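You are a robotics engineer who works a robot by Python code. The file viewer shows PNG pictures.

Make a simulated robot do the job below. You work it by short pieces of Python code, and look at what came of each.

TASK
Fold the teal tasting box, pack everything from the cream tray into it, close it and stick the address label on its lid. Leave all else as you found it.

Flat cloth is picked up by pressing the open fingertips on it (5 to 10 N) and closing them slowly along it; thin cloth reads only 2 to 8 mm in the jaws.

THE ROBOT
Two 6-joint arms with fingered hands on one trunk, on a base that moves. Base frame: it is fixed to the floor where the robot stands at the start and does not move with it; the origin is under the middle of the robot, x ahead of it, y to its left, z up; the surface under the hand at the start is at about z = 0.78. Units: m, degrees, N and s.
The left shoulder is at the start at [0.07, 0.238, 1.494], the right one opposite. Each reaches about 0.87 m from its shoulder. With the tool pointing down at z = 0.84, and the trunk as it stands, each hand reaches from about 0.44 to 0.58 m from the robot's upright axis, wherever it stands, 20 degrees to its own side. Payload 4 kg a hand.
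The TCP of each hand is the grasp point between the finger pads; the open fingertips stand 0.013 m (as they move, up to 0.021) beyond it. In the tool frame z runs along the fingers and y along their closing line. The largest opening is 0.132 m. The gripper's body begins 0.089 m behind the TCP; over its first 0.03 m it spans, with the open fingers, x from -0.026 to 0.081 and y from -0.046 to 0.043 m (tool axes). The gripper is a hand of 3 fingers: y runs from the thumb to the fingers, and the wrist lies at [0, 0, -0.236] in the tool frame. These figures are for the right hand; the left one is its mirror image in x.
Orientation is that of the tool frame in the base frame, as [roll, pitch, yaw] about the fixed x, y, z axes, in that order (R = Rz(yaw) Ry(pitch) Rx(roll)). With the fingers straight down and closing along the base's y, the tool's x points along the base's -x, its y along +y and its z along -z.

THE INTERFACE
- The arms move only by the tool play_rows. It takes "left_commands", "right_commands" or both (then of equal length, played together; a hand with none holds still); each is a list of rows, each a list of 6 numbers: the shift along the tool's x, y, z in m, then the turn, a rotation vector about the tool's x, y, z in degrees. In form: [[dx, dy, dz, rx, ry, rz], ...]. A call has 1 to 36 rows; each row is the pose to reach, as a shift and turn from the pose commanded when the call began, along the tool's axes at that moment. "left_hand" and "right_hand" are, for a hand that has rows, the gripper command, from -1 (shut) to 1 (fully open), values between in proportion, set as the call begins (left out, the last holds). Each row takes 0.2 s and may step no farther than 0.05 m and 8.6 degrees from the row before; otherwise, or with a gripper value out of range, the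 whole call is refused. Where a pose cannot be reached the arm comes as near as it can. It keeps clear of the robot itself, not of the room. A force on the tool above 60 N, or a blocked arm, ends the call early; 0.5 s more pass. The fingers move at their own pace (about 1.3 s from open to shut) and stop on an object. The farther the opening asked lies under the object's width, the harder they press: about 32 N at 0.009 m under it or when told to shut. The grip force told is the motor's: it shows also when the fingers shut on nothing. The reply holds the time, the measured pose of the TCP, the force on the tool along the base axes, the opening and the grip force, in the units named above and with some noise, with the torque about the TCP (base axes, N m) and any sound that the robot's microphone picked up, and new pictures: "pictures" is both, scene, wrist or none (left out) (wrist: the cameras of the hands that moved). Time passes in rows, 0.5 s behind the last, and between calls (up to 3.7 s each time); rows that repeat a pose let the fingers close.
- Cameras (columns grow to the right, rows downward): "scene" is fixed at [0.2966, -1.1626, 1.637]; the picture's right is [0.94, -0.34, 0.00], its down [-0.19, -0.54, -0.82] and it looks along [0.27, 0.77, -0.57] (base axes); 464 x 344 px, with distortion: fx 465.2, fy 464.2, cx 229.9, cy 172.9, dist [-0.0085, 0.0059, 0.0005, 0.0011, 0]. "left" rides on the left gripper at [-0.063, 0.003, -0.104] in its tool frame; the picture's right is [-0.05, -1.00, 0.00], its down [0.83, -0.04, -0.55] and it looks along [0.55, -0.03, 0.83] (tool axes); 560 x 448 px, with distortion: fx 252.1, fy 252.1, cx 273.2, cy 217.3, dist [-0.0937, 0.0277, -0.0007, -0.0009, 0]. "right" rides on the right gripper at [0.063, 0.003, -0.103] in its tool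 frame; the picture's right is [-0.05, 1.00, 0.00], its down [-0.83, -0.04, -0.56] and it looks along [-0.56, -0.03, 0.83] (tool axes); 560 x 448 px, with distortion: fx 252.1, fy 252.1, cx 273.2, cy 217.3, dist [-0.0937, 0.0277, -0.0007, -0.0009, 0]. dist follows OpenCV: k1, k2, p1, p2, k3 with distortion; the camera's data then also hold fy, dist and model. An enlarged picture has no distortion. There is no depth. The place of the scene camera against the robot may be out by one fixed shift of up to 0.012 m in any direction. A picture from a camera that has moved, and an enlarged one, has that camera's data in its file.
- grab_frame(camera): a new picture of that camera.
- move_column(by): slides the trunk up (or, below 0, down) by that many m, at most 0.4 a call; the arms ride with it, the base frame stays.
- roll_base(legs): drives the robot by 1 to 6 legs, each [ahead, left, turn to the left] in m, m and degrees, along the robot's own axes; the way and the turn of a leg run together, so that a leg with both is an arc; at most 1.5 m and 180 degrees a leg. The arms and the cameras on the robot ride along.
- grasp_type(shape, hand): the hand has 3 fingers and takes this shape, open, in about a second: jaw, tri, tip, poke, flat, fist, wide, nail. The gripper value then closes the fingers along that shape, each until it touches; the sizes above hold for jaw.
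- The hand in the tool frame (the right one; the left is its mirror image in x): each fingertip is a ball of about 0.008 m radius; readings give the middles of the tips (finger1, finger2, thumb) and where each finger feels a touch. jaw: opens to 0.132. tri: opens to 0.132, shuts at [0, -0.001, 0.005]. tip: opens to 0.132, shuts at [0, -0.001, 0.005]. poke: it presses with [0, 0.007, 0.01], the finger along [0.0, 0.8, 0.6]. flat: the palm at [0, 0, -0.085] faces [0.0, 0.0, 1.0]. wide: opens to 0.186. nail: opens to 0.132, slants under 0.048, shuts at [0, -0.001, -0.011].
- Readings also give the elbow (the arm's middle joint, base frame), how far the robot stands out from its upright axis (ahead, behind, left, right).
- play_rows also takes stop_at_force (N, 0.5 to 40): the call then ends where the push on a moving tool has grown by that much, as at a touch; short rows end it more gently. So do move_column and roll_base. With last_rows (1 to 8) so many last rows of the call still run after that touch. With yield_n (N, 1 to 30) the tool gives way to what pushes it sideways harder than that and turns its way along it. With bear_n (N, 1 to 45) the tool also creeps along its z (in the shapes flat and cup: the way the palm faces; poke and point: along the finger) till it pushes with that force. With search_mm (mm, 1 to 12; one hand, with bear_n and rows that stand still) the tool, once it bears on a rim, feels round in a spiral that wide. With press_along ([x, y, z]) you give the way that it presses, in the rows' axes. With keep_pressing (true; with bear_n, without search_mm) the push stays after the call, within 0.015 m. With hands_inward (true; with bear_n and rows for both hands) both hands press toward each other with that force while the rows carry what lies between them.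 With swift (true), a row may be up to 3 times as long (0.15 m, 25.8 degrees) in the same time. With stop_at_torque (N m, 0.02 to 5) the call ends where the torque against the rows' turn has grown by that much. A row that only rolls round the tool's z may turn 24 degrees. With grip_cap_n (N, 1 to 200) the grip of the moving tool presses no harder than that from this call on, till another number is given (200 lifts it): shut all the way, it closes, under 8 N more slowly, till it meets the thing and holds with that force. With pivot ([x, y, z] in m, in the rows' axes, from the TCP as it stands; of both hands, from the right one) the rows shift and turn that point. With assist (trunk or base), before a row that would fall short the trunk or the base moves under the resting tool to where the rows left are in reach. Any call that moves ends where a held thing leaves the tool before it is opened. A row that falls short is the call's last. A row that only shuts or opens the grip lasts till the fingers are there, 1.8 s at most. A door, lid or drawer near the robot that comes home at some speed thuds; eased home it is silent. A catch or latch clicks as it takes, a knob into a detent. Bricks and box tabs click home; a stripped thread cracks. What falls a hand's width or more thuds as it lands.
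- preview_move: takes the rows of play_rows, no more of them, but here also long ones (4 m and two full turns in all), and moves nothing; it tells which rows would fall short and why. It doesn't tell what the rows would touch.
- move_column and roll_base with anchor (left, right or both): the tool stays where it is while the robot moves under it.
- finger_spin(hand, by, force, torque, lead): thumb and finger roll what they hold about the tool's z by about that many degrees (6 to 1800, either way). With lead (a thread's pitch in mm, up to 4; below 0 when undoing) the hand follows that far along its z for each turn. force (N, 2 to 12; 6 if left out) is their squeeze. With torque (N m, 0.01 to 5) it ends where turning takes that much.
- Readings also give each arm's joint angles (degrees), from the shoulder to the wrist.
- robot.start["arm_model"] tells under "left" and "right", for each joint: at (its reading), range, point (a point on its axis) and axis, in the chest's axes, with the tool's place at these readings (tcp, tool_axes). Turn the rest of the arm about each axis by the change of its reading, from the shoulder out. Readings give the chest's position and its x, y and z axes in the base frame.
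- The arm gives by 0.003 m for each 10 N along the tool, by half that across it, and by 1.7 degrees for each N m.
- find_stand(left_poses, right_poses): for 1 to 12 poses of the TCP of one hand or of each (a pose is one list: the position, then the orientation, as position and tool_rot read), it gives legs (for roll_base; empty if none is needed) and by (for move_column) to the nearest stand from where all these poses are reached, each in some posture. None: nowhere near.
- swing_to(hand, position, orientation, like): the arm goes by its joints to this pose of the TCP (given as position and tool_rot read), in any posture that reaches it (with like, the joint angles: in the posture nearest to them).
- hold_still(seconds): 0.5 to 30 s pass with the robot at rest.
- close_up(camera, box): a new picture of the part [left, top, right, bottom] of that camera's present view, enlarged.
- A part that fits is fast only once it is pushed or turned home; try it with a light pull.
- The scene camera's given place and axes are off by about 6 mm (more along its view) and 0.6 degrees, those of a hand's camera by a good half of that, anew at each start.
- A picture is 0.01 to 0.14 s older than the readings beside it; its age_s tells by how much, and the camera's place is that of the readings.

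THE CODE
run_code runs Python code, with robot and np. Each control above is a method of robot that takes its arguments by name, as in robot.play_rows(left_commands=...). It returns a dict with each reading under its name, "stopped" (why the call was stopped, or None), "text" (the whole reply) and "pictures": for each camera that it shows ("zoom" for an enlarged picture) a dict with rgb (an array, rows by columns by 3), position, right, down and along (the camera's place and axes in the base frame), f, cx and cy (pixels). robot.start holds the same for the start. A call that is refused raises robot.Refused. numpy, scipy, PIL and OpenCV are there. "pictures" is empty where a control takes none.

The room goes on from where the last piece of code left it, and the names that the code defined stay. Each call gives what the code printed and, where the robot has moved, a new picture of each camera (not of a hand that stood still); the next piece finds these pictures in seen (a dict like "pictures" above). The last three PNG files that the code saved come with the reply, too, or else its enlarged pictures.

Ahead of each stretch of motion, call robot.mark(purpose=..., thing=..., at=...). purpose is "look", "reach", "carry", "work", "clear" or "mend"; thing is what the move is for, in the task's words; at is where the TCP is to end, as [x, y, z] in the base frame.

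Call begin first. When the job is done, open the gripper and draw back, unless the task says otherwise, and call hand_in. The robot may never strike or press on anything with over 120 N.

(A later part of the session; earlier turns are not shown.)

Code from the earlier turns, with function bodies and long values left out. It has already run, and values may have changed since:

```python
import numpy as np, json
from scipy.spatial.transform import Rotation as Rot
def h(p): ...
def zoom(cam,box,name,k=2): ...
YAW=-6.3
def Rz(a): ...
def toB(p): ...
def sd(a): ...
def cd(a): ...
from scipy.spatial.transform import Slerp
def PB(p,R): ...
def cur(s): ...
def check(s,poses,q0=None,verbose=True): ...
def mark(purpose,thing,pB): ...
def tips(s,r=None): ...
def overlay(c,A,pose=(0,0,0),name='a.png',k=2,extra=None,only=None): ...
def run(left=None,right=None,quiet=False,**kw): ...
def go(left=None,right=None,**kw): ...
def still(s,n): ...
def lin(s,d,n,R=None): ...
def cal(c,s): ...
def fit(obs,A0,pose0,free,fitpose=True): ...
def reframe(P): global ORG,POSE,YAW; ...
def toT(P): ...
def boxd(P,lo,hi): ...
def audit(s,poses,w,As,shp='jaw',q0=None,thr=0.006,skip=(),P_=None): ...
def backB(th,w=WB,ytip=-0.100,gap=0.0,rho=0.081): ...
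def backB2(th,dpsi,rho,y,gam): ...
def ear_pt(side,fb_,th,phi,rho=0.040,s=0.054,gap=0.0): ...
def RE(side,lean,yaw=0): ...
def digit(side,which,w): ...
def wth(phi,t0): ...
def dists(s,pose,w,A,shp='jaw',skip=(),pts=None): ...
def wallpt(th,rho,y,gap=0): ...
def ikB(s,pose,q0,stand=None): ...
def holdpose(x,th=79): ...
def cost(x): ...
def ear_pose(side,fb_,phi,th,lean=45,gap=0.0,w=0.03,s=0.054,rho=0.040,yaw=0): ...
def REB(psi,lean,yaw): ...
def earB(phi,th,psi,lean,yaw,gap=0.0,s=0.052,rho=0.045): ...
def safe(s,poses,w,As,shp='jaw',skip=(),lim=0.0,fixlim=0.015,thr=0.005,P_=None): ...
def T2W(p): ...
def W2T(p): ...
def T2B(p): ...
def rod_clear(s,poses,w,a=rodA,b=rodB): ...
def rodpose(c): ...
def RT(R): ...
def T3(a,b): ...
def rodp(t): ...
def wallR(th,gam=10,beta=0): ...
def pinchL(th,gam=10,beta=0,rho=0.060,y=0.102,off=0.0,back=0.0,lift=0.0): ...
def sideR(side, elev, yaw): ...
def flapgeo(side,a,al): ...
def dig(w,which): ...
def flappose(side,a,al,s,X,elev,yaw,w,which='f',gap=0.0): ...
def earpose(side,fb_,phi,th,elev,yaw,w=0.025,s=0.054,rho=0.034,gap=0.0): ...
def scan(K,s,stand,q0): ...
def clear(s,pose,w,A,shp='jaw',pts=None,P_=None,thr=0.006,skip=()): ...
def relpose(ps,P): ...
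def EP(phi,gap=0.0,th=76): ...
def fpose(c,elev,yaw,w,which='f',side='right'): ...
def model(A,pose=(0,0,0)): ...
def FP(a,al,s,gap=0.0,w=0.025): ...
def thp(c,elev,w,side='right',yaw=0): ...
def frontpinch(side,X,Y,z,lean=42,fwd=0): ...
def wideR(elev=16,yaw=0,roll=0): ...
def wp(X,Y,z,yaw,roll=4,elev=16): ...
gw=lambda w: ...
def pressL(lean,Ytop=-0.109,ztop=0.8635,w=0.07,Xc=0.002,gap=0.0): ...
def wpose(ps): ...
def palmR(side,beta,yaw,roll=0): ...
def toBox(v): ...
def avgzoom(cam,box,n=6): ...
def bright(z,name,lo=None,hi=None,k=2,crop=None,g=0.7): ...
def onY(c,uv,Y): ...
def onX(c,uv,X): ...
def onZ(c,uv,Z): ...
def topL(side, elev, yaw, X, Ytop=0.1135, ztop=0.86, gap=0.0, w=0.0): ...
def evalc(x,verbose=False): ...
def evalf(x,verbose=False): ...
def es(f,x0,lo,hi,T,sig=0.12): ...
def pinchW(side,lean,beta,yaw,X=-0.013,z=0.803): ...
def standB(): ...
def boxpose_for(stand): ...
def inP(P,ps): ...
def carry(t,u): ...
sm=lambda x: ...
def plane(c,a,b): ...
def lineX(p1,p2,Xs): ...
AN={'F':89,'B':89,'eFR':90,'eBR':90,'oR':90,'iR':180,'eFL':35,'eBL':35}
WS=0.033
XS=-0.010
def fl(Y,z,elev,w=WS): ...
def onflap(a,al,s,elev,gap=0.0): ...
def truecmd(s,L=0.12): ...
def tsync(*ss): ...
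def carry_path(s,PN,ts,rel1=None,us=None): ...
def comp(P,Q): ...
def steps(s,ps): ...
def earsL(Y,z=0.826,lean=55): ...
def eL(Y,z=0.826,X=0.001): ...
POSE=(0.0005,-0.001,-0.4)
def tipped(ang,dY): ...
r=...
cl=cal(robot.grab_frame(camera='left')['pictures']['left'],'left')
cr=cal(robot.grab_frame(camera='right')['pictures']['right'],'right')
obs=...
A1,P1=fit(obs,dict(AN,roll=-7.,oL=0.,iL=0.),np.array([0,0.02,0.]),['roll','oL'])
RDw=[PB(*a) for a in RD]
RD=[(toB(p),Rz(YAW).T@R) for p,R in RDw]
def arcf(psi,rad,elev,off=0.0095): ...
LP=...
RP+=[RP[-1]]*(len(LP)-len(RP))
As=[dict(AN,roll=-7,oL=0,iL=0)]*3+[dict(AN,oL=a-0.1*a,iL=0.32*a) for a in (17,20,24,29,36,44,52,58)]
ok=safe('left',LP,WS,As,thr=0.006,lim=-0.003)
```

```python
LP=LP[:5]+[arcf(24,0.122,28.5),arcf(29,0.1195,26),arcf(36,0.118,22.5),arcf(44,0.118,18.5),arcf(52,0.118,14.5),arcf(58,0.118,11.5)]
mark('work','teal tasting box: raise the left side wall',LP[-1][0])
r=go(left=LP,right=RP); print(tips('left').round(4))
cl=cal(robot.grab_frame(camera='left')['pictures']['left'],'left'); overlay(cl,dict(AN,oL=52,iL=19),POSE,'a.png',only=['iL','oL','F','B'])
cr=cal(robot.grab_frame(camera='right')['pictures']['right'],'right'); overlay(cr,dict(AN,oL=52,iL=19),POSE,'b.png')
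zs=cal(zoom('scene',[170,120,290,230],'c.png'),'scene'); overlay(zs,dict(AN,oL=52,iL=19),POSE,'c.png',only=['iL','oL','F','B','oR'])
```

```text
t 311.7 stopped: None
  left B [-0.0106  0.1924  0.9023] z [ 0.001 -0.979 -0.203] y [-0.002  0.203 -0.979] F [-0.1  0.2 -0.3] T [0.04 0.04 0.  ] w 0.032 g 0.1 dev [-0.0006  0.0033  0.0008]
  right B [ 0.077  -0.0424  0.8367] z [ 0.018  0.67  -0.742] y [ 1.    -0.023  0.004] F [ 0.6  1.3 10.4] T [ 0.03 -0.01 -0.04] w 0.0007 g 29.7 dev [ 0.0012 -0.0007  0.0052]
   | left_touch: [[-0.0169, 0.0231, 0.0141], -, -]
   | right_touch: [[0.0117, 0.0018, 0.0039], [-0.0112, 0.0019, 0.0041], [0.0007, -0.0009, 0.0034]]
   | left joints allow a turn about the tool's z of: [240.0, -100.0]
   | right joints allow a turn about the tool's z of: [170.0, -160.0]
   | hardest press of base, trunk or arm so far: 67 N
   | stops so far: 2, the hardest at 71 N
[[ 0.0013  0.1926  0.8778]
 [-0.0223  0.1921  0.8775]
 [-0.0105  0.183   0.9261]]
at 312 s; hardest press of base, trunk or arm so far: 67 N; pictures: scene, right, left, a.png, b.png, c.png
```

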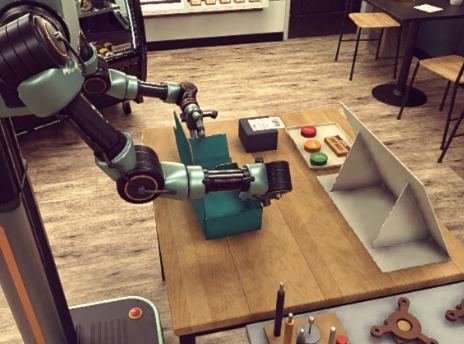

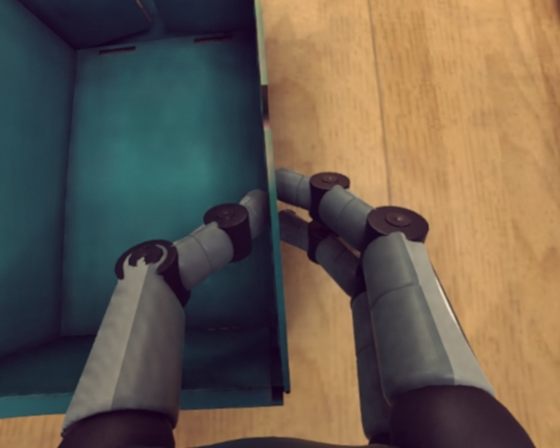

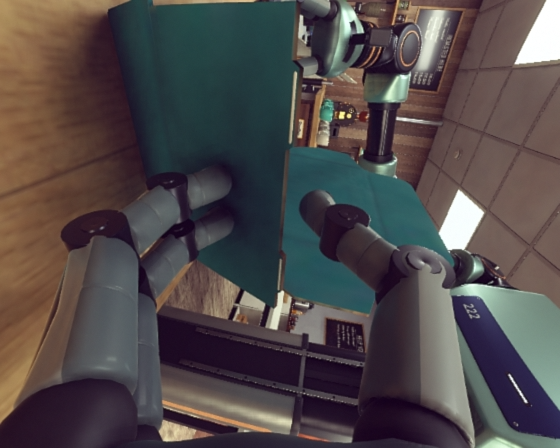

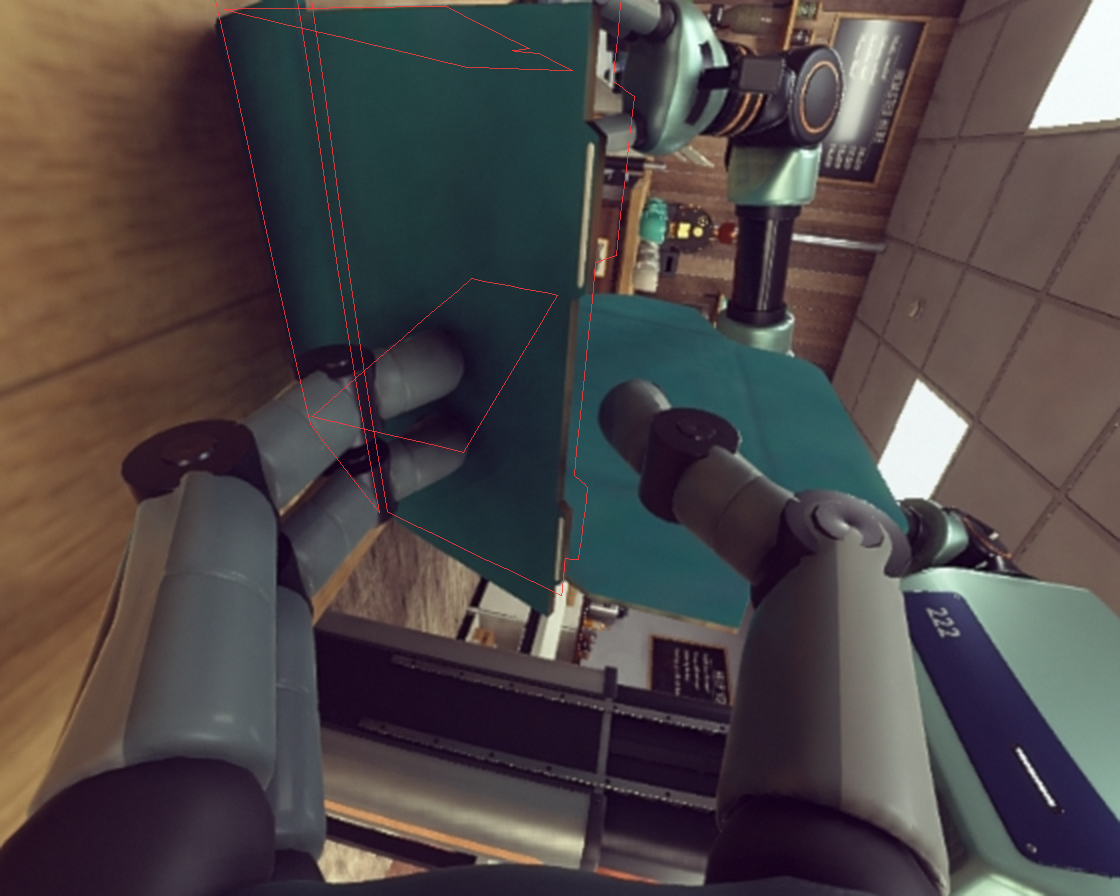

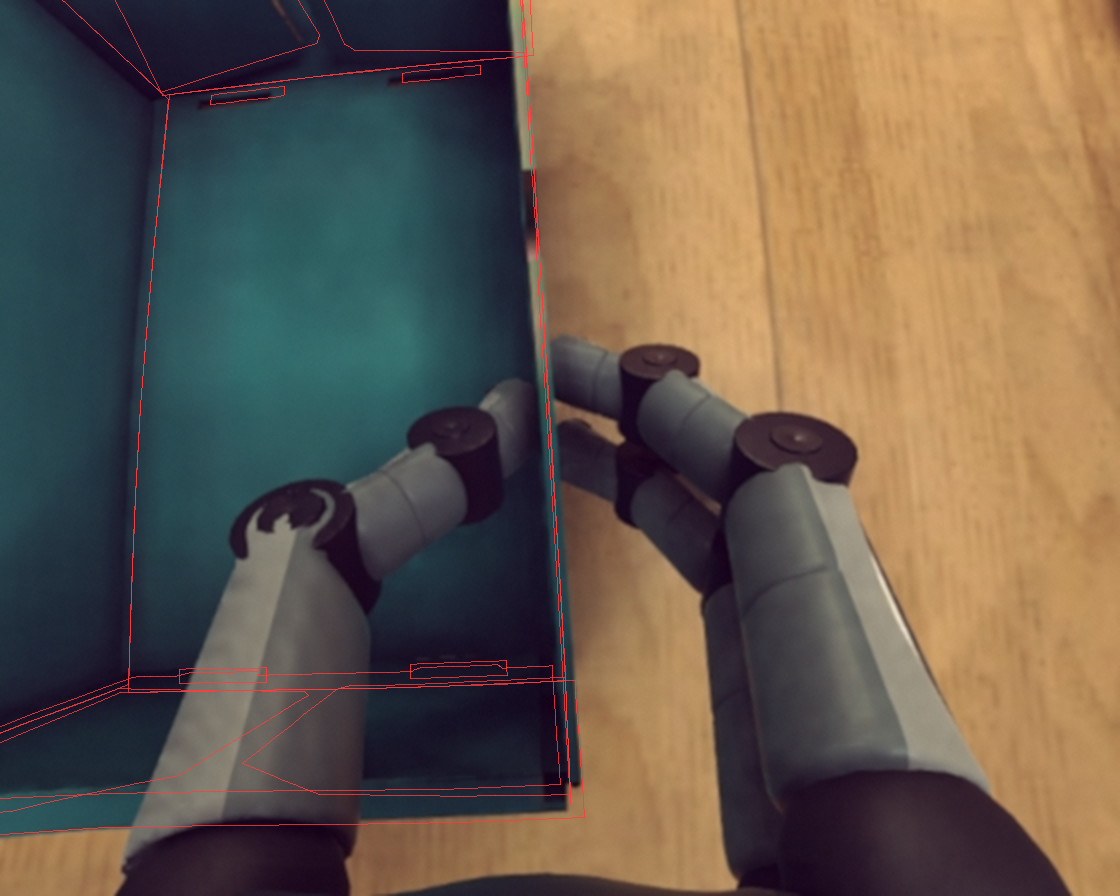

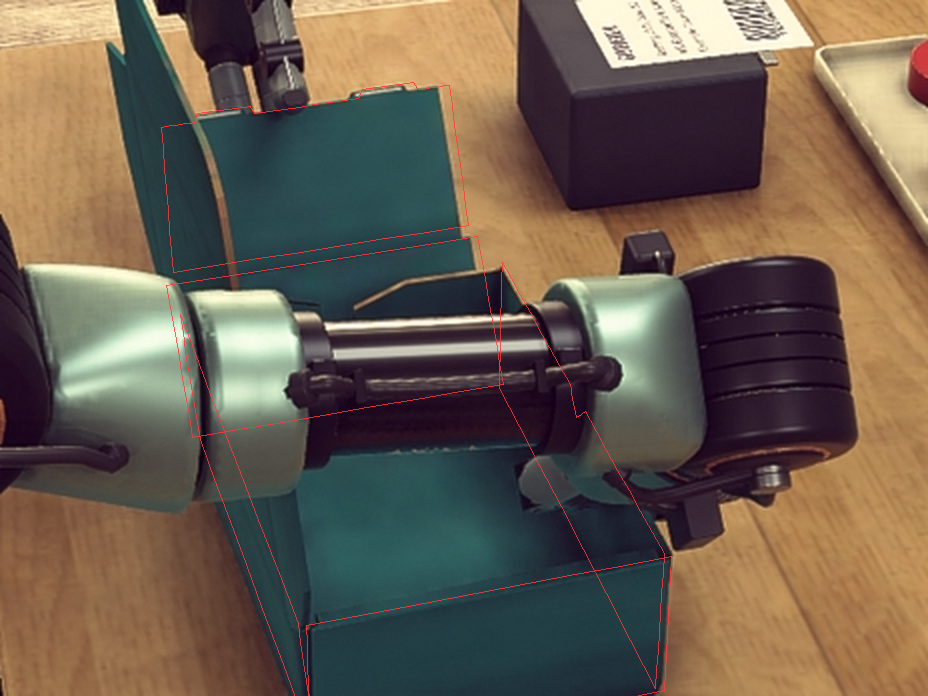

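```python
zr=cal(zoom('right',[60,0,290,120],'a.png'),'right')
obs=[(cl,h((219,22)),'oL',0),(cl,h((548,612)),'iL',10),(cl,h((590,3)),'iL',1),(zs,h((441,87)),'iL',1),(zs,h((471,238)),'oL',1),(zs,h((503,268)),'F',1),(cr,h((199,106)),'slotL1',1),(cr,h((270,98)),'slotL1',0),(cr,h((389,83)),'slotL0',0),(zs,h((669,556)),'oR',1),(zs,h((307,626)),'oR',2)]
A1,P1=fit(obs,dict(AN,oL=52,iL=15),np.array([0,0.,0.]),['oL','iL','F'])
```

```text
pose [-0.0029 -0.0011  0.6746] {'oL': 49.7, 'iL': 19.2, 'F': 86.2} err mm [2.3 0.4 1.6 2.2 2.  2.7 1.3 1.5 1.4 0.7 1.8]
at 312 s; hardest press of base, trunk or arm so far: 67 N; pictures: a.png
```

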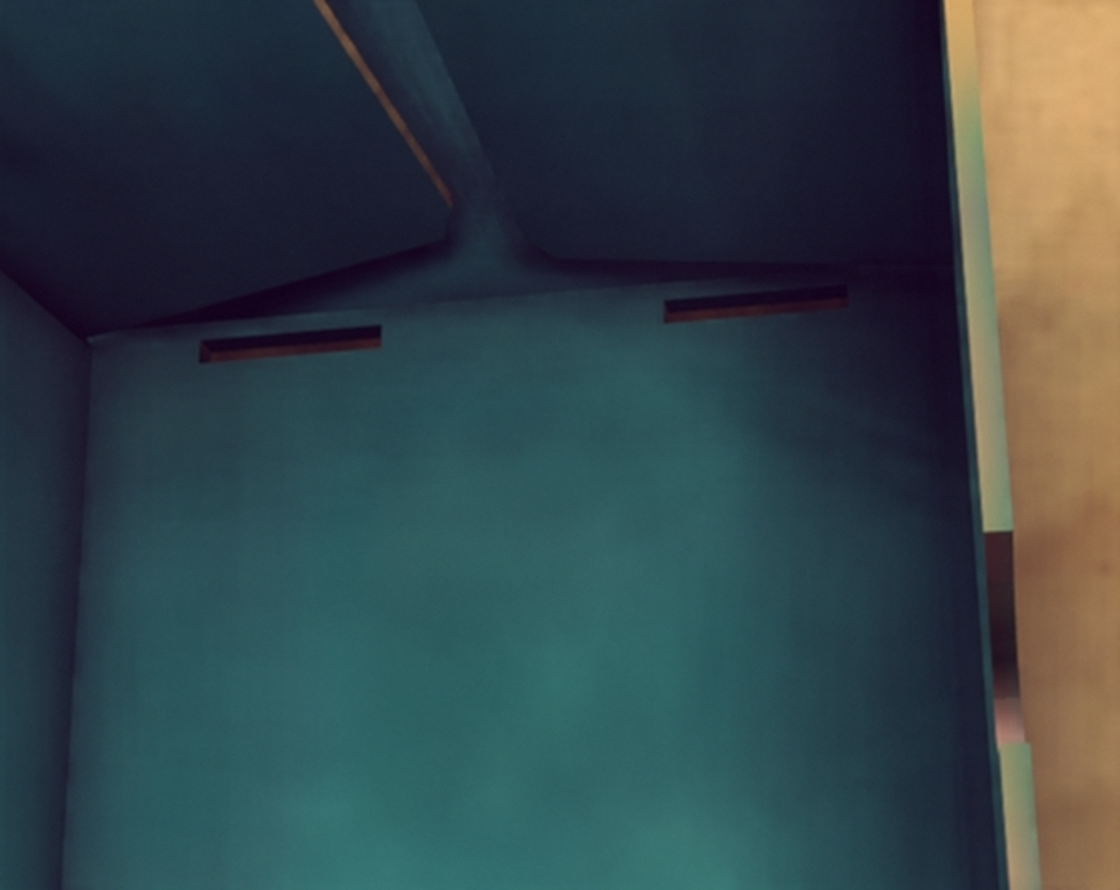

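```python
reframe(P1); AN.update(F=88)
LP=[arcf(63,0.118,9),arcf(71,0.118,5),arcf(79,0.118,1.5),arcf(86,0.118,-1),fl(0.127,0.897,-2),fl(0.127,0.885,-2),fl(0.129,0.868,-1),fl(0.1305,0.852,1),fl(0.1305,0.843,5)]
pr,Rr=cur('right'); RP=lin('right',[-0.003,0,-0.003],3)
As=[dict(AN,oL=a,iL=b) for a,b in ((56,20),(63,22),(71,24),(78,25),(82,25),(84,22),(86,16),(87,12),(88,12))]
ok=safe('left',LP,WS,As,thr=0.006,lim=-0.004); print(ok,steps('left',LP))
if ok:
    mark('work','teal tasting box: raise the left side wall',LP[-1][0])
    r=go(left=LP,right=RP); print(tips('left').round(4))
cl=cal(robot.grab_frame(camera='left')['pictures']['left'],'left'); overlay(cl,As[-1],POSE,'a.png',only=['iL','oL','F','B'])
zr=cal(zoom('right',[60,0,290,120],'b.png'),'right')
zs=cal(zoom('scene',[170,120,290,230],'c.png'),'scene'); overlay(zs,As[-1],POSE,'c.png',only=['iL','oL','F','B','oR'])
```

```text
frame [ 0.6234 -0.1719  0.    ] -2.41 robot at [-0.441  0.031  1.366]
left rows 9 min margin 19.1 err 0.0000 jump 5 end q [ 10.  14.  50.  98. -93.  61.]
    0 m22.7 {} {'fctip-iL': 0.9, 'fatip-iL': 0.9, 'thtip-iL': 4.3}
    1 m21.7 {} {'fctip-iL': 0.1, 'fatip-iL': 0.1, 'thtip-iL': 3.9}
    2 m20.9 {} {'fctip-iL': 1.3, 'fatip-iL': 1.3}
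    3 m20.4 {} {'fctip-iL': 1.8, 'fatip-iL': 1.8}
    4 m20.3 {} {'fctip-iL': 0.0, 'fatip-iL': 0.0}
    5 m19.6 {} {'fctip-iL': -1.4, 'fatip-iL': -1.4}
    6 m19.1 {} {'fctip-oL': 3.1, 'fatip-oL': 3.1, 'fctip-iL': -2.0, 'fatip-iL': -2.0}
    7 m19.6 {} {'fctip-eFL': 4.1, 'fctip-eBL': 5.4, 'fatip-eBL': -1.1, 'fctip-oL': -0.1, 'fatip-oL': -0.1, 'fctip-iL': 5.9, 'fatip-iL': 5.9, 'thtip-iL': 5.4}
    8 m22.1 {} {'fctip-eFL': -1.7, 'fctip-eBL': 3.0, 'fatip-eBL': -1.2, 'fctip-oL': 1.4, 'fatip-oL': 1.4, 'thtip-iL': 2.4}
True (np.float64(0.017), np.float64(4.0))
t 314.0 stopped: None
  left B [-0.0089  0.1345  0.8668] z [-0.    -0.996 -0.087] y [-0.003  0.087 -0.996] F [-0.7  1.6  0.8] T [ 0.01  0.   -0.04] w 0.0329 g 0.1 dev [ 0.0011  0.0012 -0.001 ]
  right B [ 0.0789 -0.0412  0.8371] z [ 0.033  0.671 -0.741] y [ 0.999 -0.037  0.01 ] F [ 5.5  0.8 15.2] T [ 0.01 -0.04 -0.01] w 0.0008 g 30.7 dev [0.0036 0.0003 0.0086]
   | left_touch: [-, [0.012, 0.0239, 0.0146], [-0.0006, -0.028, 0.0139]]
   | right_touch: [[0.0125, 0.0025, 0.0033], [-0.0108, 0.0018, 0.0044], [-0.0006, -0.0013, 0.0034]]
   | left joints allow a turn about the tool's z of: [230.0, -110.0]
   | right joints allow a turn about the tool's z of: [170.0, -160.0]
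   | hardest press of base, trunk or arm so far: 67 N
   | stops so far: 2, the hardest at 71 N
[[ 0.0027  0.1322  0.8413]
 [-0.0206  0.1314  0.8422]
 [-0.0091  0.1285  0.8933]]
at 314 s; hardest press of base, trunk or arm so far: 67 N; pictures: scene, left, a.png, b.png, c.png
```

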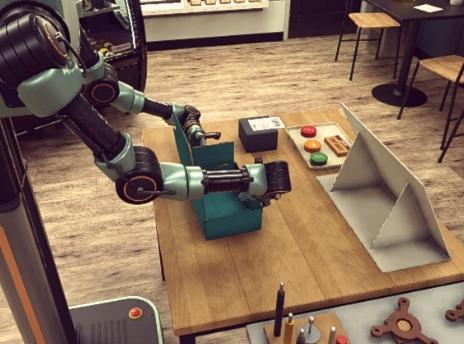

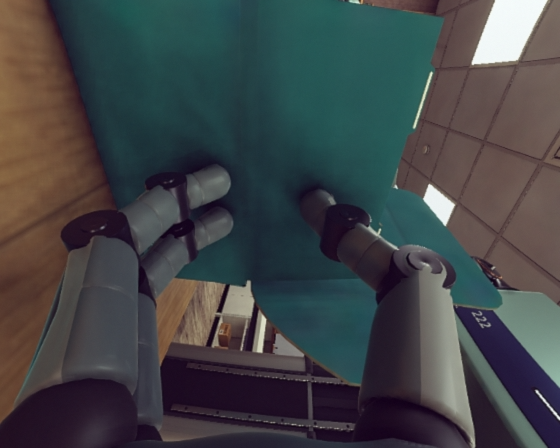

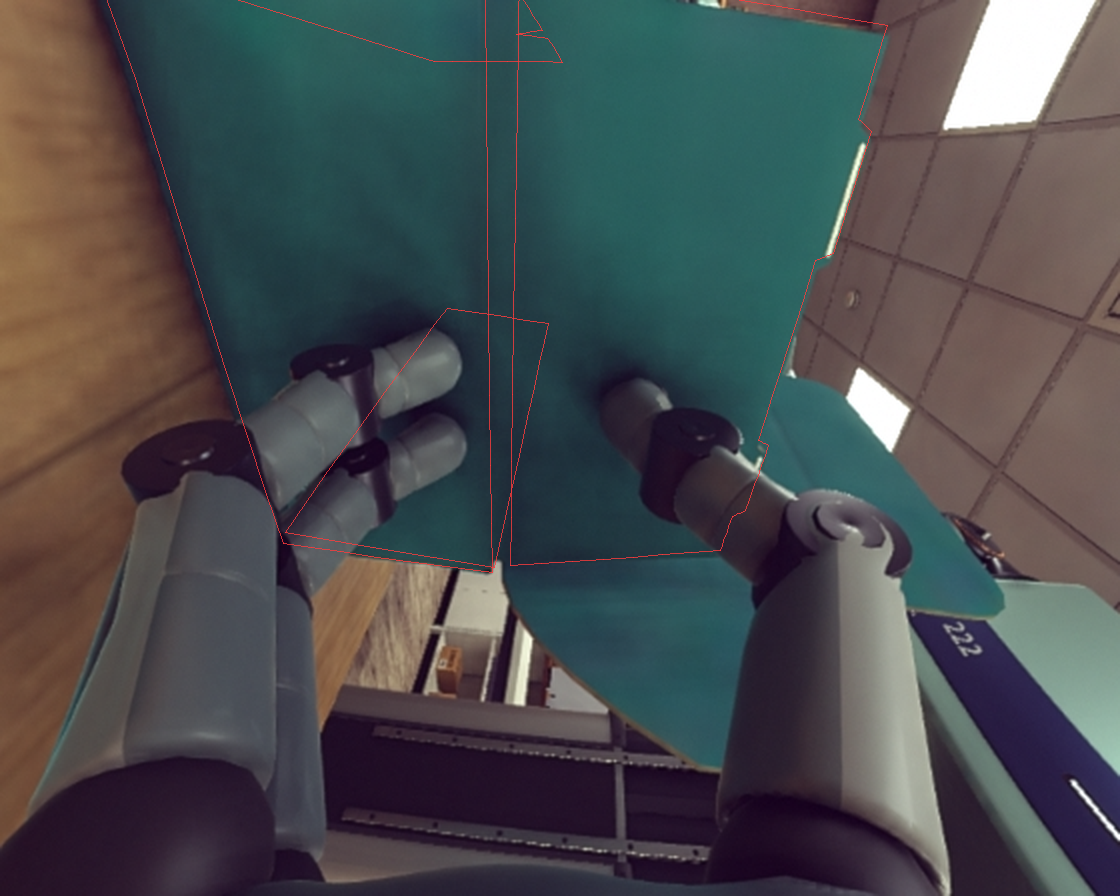

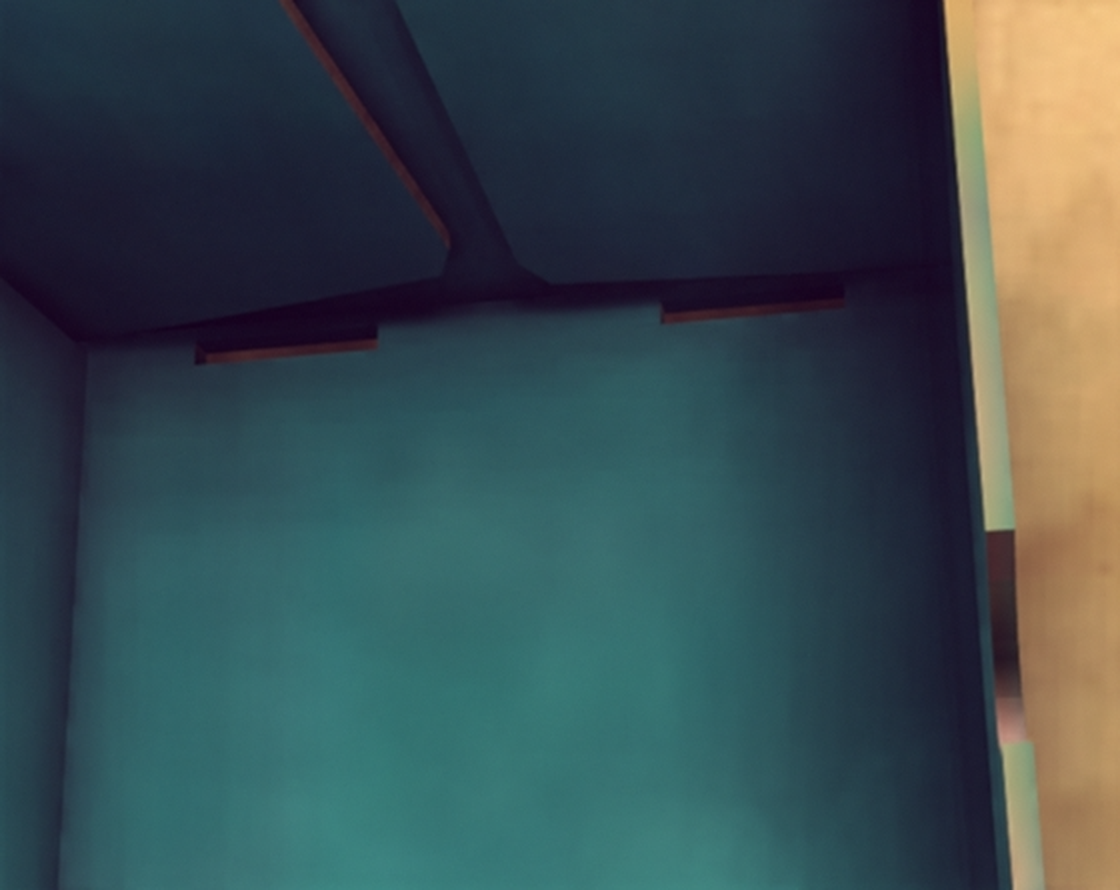

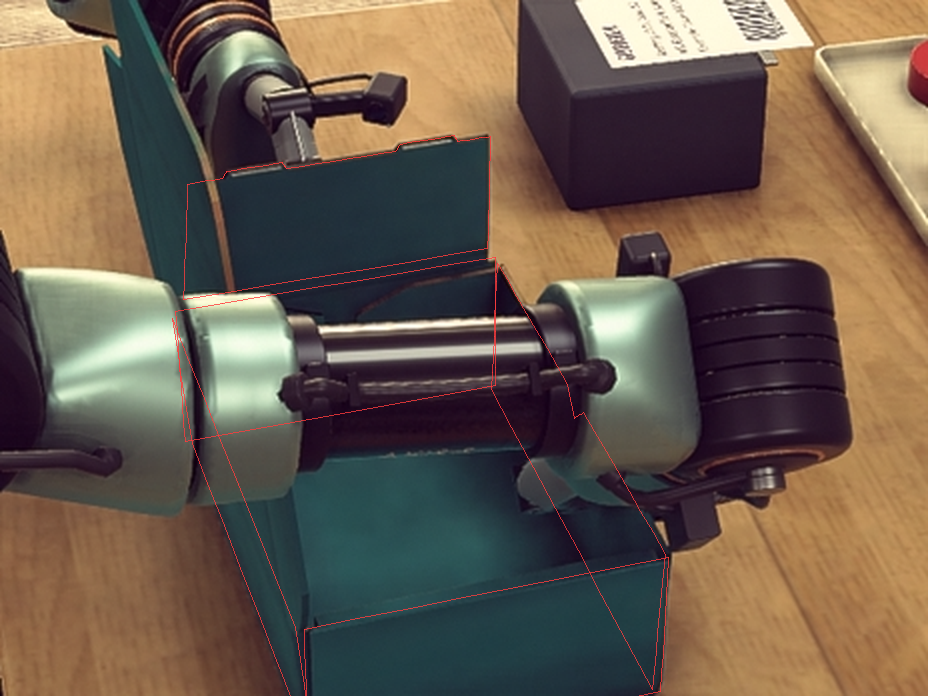

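```python
AN.update(oL=89,eFL=88,eBL=88)
el=[9,16,23,30,37,44,51,58,64,68,70,71,71]; zz=[0.843]*8+[0.841,0.836,0.829,0.821,0.813]; yy=np.interp(el,[9,45,64,71],[0.131,0.131,0.1295,0.1285])
LP=[fl(y,z,e) for y,z,e in zip(yy,zz,el)]
def alof(ps_):
    th=ps_[0]+ps_[1]@dig(WS,'th'); best=min(((abs((th-flapgeo('left',89,al)[0])@flapgeo('left',89,al)[2]-0.0098),al) for al in range(5,175)))
    al=best[1]; C2,d,m=flapgeo('left',89,al); return al,round(float((th-C2)@d),3)
print([alof(a) for a in LP])
As=[dict(AN,iL=alof(a)[0]) for a in LP]
ok=safe('left',LP,WS,As,thr=0.010,lim=0.002,skip=('tip-','-eFL','-eBL','0-iL','0-oL')); print(ok)
if ok:
    mark('work','teal tasting box: roll the left inner wall over the ears',LP[-1][0])
    r=go(left=LP,stop_at_force=15); print(tips('left').round(4))
cl=cal(robot.grab_frame(camera='left')['pictures']['left'],'left'); overlay(cl,As[-1],POSE,'a.png',only=['iL','oL','F','B'])
zr=cal(zoom('right',[60,0,290,120],'b.png'),'right')
```

```text
[(149, -0.034), (157, -0.032), (166, -0.031), (46, 0.025), (58, 0.025), (70, 0.025), (81, 0.026), (91, 0.028), (103, 0.029), (116, 0.031), (128, 0.033), (138, 0.037), (145, 0.042)]
left rows 13 min margin -0.7 err 0.0000 jump 12 end q [  1. -10.  94.   9. -94.  95.]
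    9 m1.2 {} {}
   BAD 10 m-0.2 {} {}
   BAD 11 m-0.7 {} {}
   BAD 12 m-0.5 {} {}
False
at 314 s; hardest press of base, trunk or arm so far: 67 N; pictures: a.png, b.png
```

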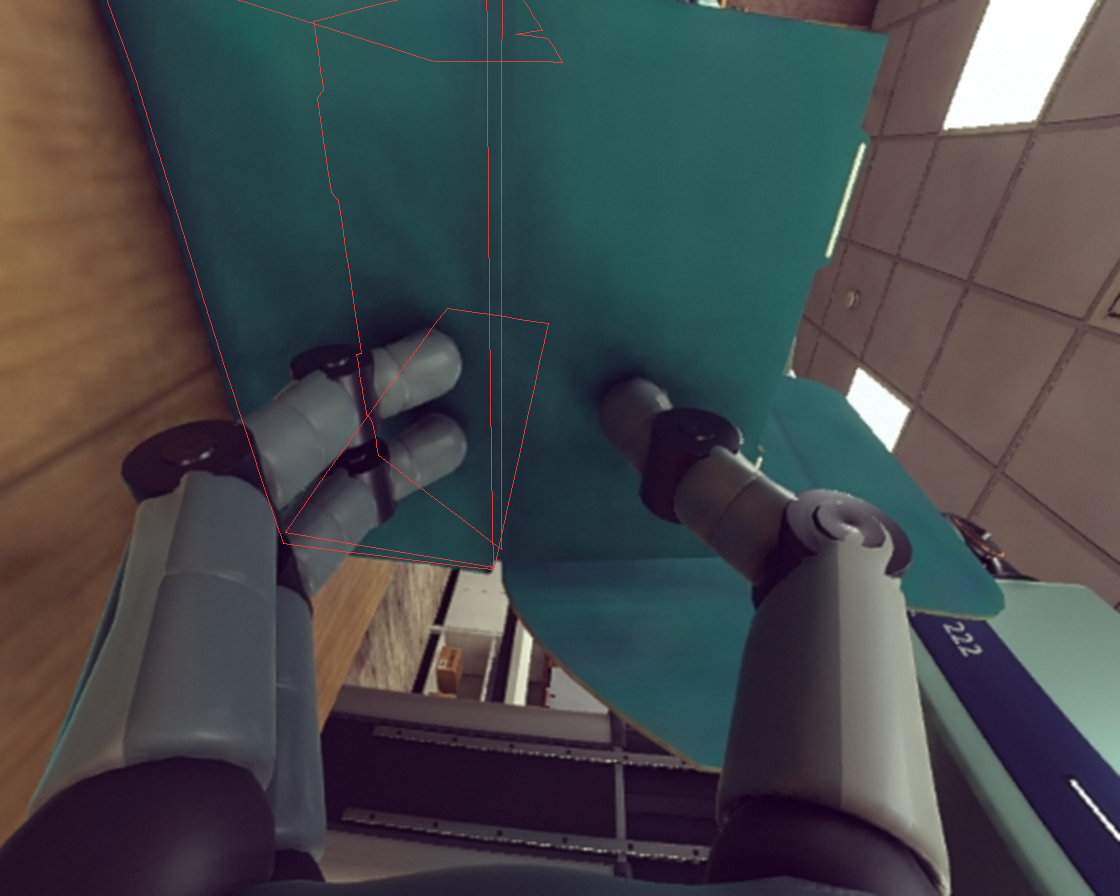

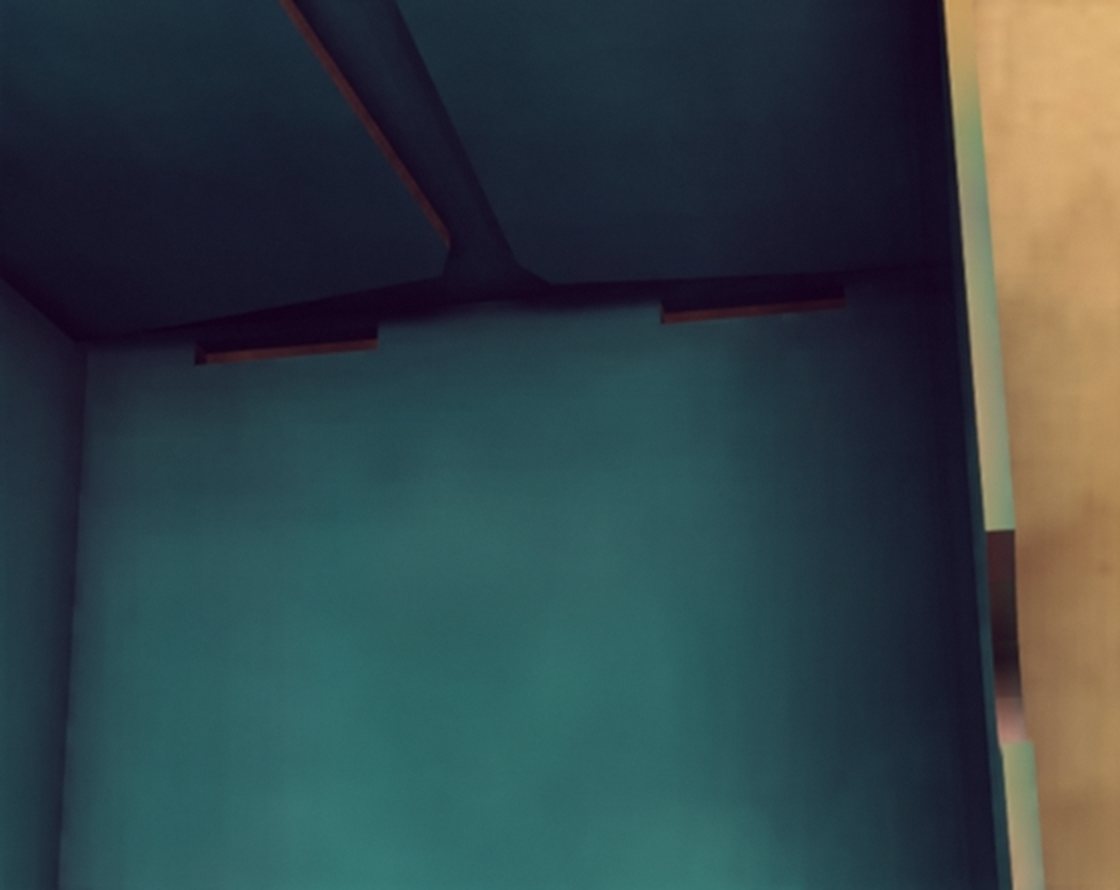

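```python
el=[9,16,23,30,37,44,51,58,63,65,66,66,66]; zz=[0.844,0.846]+[0.847]*5+[0.845,0.841,0.834,0.826,0.818,0.811]; yy=np.interp(el,[9,45,63,66],[0.131,0.131,0.1295,0.1288])
LP=[fl(y,z,e) for y,z,e in zip(yy,zz,el)]
def alof(ps_,w=WS):
    th=ps_[0]+ps_[1]@dig(w,'th'); G=[(al,)+flapgeo('left',89,al) for al in range(5,178)]
    best=min((abs((th-C2)@m-0.0098),al,round(float((th-C2)@d),3)) for al,C2,d,m in G if (th-C2)@d>0); return best[1:]
print([alof(a) for a in LP])
As=[dict(AN,iL=alof(a)[0]) for a in LP]
ok=safe('left',LP,WS,As,thr=0.010,lim=0.002,skip=('tip-','-eFL','-eBL','0-iL','0-oL')); print(ok)
if ok:
    mark('work','teal tasting box: roll the left inner wall over the ears',LP[-1][0])
    r=go(left=LP,stop_at_force=15); print(tips('left').round(4))
cl=cal(robot.grab_frame(camera='left')['pictures']['left'],'left'); overlay(cl,As[-1],POSE,'a.png',only=['iL','oL','F','B'])
zr=cal(zoom('right',[60,0,290,120],'b.png'),'right')
```

```text
[(10, 0.03), (20, 0.03), (30, 0.03), (41, 0.029), (51, 0.028), (62, 0.028), (73, 0.028), (88, 0.028), (102, 0.028), (116, 0.029), (129, 0.032), (139, 0.035), (146, 0.039)]
left rows 13 min margin 2.9 err 0.0000 jump 12 end q [  1.  -6.  93.  18. -92.  95.]
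    12 m3.2 {} {'th1-iL': 8.6}
True
t 317.5 stopped: None
  left B [-0.0108  0.108   0.8298] z [ 0.006 -0.405 -0.914] y [-0.001  0.914 -0.405] F [0.2 1.2 4. ] T [-0.08 -0.01 -0.01] w 0.0354 g 4.3 dev [-0.0008 -0.0004  0.0043]
  right B [ 0.0785 -0.0414  0.8371] z [ 0.031  0.672 -0.74 ] y [ 0.999 -0.036  0.009] F [ 3.9  0.5 14.3] T [ 0.01 -0.03 -0.03] w 0.0009 g 30.0 dev [0.0032 0.0002 0.0086]
   | left_touch: [[-0.0118, 0.0176, 0.0073], [0.0122, 0.0174, 0.0084], [-0.0003, -0.0197, 0.0065]]
   | right_touch: [[0.0114, 0.0018, 0.0037], [-0.0108, 0.0022, 0.0043], [-0.0003, -0.0012, 0.0025]]
   | left joints allow a turn about the tool's z of: [260.0, -70.0]
   | hardest press of base, trunk or arm so far: 67 N
   | stops so far: 2, the hardest at 71 N
[[ 0.0005  0.1284  0.8158]
 [-0.0227  0.1267  0.8165]
 [-0.0103  0.0829  0.8368]]
at 318 s; hardest press of base, trunk or arm so far: 67 N; pictures: scene, left, a.png, b.png
```

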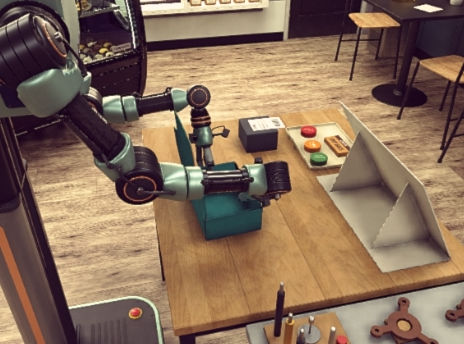

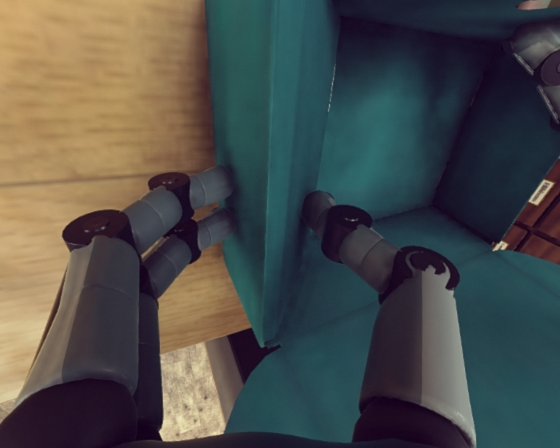

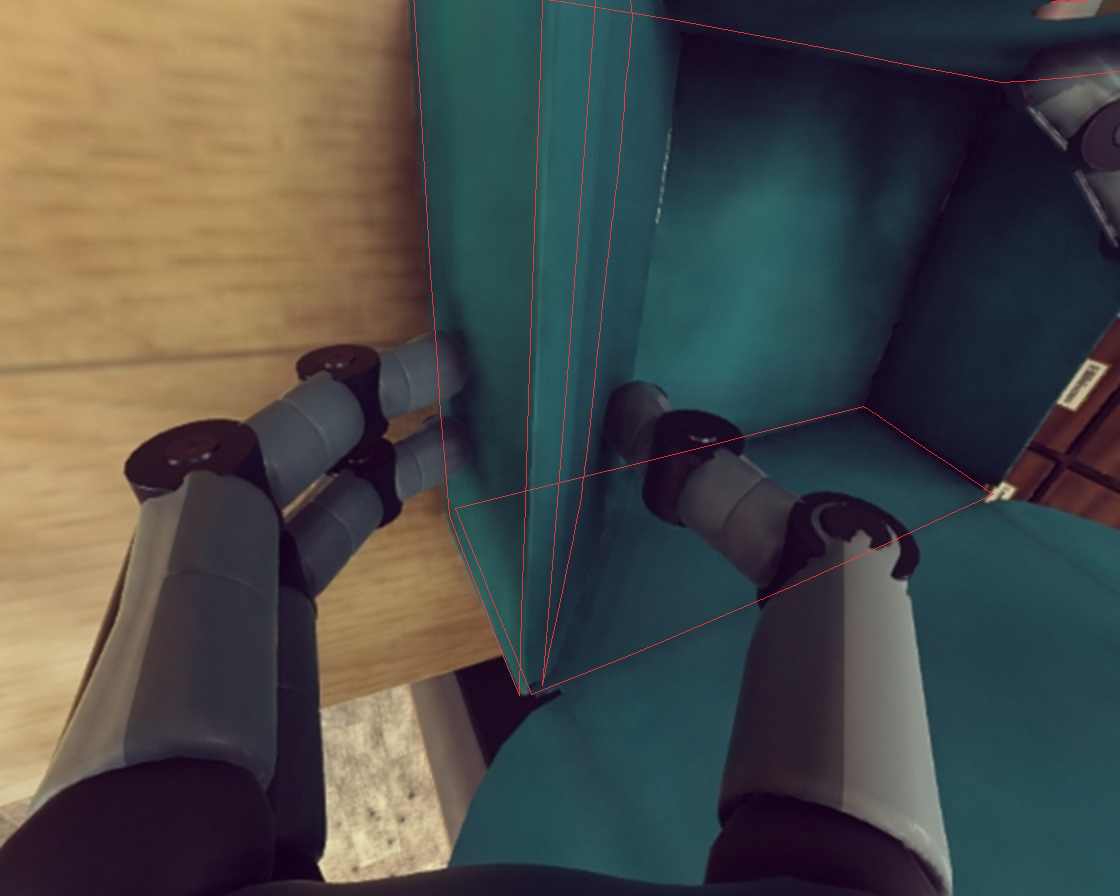

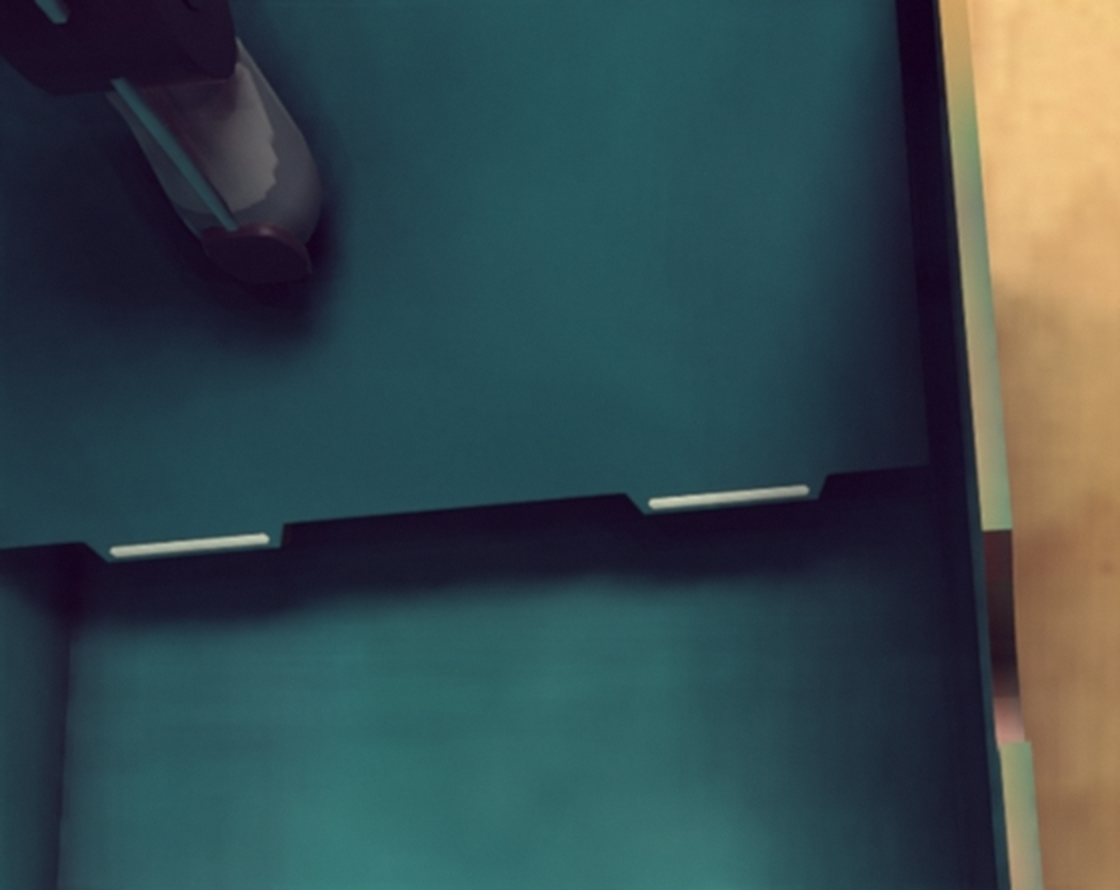

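```python
n=12; pl,Rl=cur('left'); pr,Rr=cur('right'); R1=sideR('left',74,0); S=Slerp([0,1],Rot.from_matrix([Rl,R1]))
LP=[];RP=[]
for i in range(1,n+1):
    u=sm(i/5); v=sm((i-1)/5); t=i/n
    R=S(v).as_matrix(); yf=0.0245-0.006*t; c=np.array([XS,0.1288+0.03*u,0.811-0.014*t])
    LP.append((c-R@[0,yf,0.005],R)); RP.append((pr+[0.002*u,0.03*u,0.0075*sm(i/3)],Rr))
check('left',LP); check('right',RP); print(LP[-1][0], clear('left',LP[-1],0.009,dict(AN,iL=180),'jaw',check('left',LP,verbose=False)[-1][1],(0,0.03,0),0.015,skip=('tip-','-eFL','-eBL')))
mark('work','teal tasting box: press the left inner wall out against the ears',LP[-1][0])
r=go(left=LP,right=RP,left_hand=-1,grip_cap_n=10); print(tips('left').round(4))
zr=cal(zoom('right',[60,0,290,120],'b.png'),'right')
```

```text
left rows 12 min margin 3.6 err 0.0000 jump 3 end q [  1.  -5.  92.  11. -92.  94.]
right rows 12 min margin 3.3 err 0.0000 jump 2 end q [ 23.  -8.  58.  35. -82.  -4.]
[-0.01        0.14239485  0.8069056 ] {'fc0-oL': 4.6, 'fc1-oL': 11.4, 'fa0-oL': 4.6, 'fa1-oL': 11.4, 'th0-oL': 12.4, 'th1-oL': 11.2, 'fc0-iL': 10.6, 'fa0-iL': 10.6, 'th0-iL': 6.4, 'th1-iL': 5.2, 'th2-iL': 13.1}
t 320.5 stopped: None
  left B [-0.0103  0.1427  0.8132] z [ 0.006 -0.281 -0.96 ] y [-0.002  0.96  -0.281] F [-1.2 -0.6 11.1] T [-0.01  0.02 -0.02] w 0.024 g 9.6 dev [-0.0003  0.0003  0.0063]
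  right B [ 0.0759 -0.0125  0.8366] z [ 0.023  0.667 -0.744] y [ 0.999 -0.035  0.   ] F [2.4 0.  1.6] T [-0.03 -0.01 -0.04] w 0.0002 g 10.6 dev [-0.0014 -0.001   0.0006]
   | left_touch: [[-0.0118, 0.0094, 0.005], [0.0127, 0.0095, 0.006], [-0.0006, -0.0135, 0.0033]]
   | right_touch: [[0.0109, 0.0019, 0.0039], [-0.0117, 0.0016, 0.0051], [-0.0002, -0.0012, 0.0039]]
   | left joints allow a turn about the tool's z of: [260.0, -70.0]
   | right joints allow a turn about the tool's z of: [170.0, -160.0]
   | hardest press of base, trunk or arm so far: 67 N
   | stops so far: 2, the hardest at 71 N
[[ 0.0015  0.1567  0.805 ]
 [-0.0214  0.1562  0.805 ]
 [-0.0106  0.1228  0.8163]]
at 321 s; hardest press of base, trunk or arm so far: 67 N; pictures: scene, right, left, b.png
```

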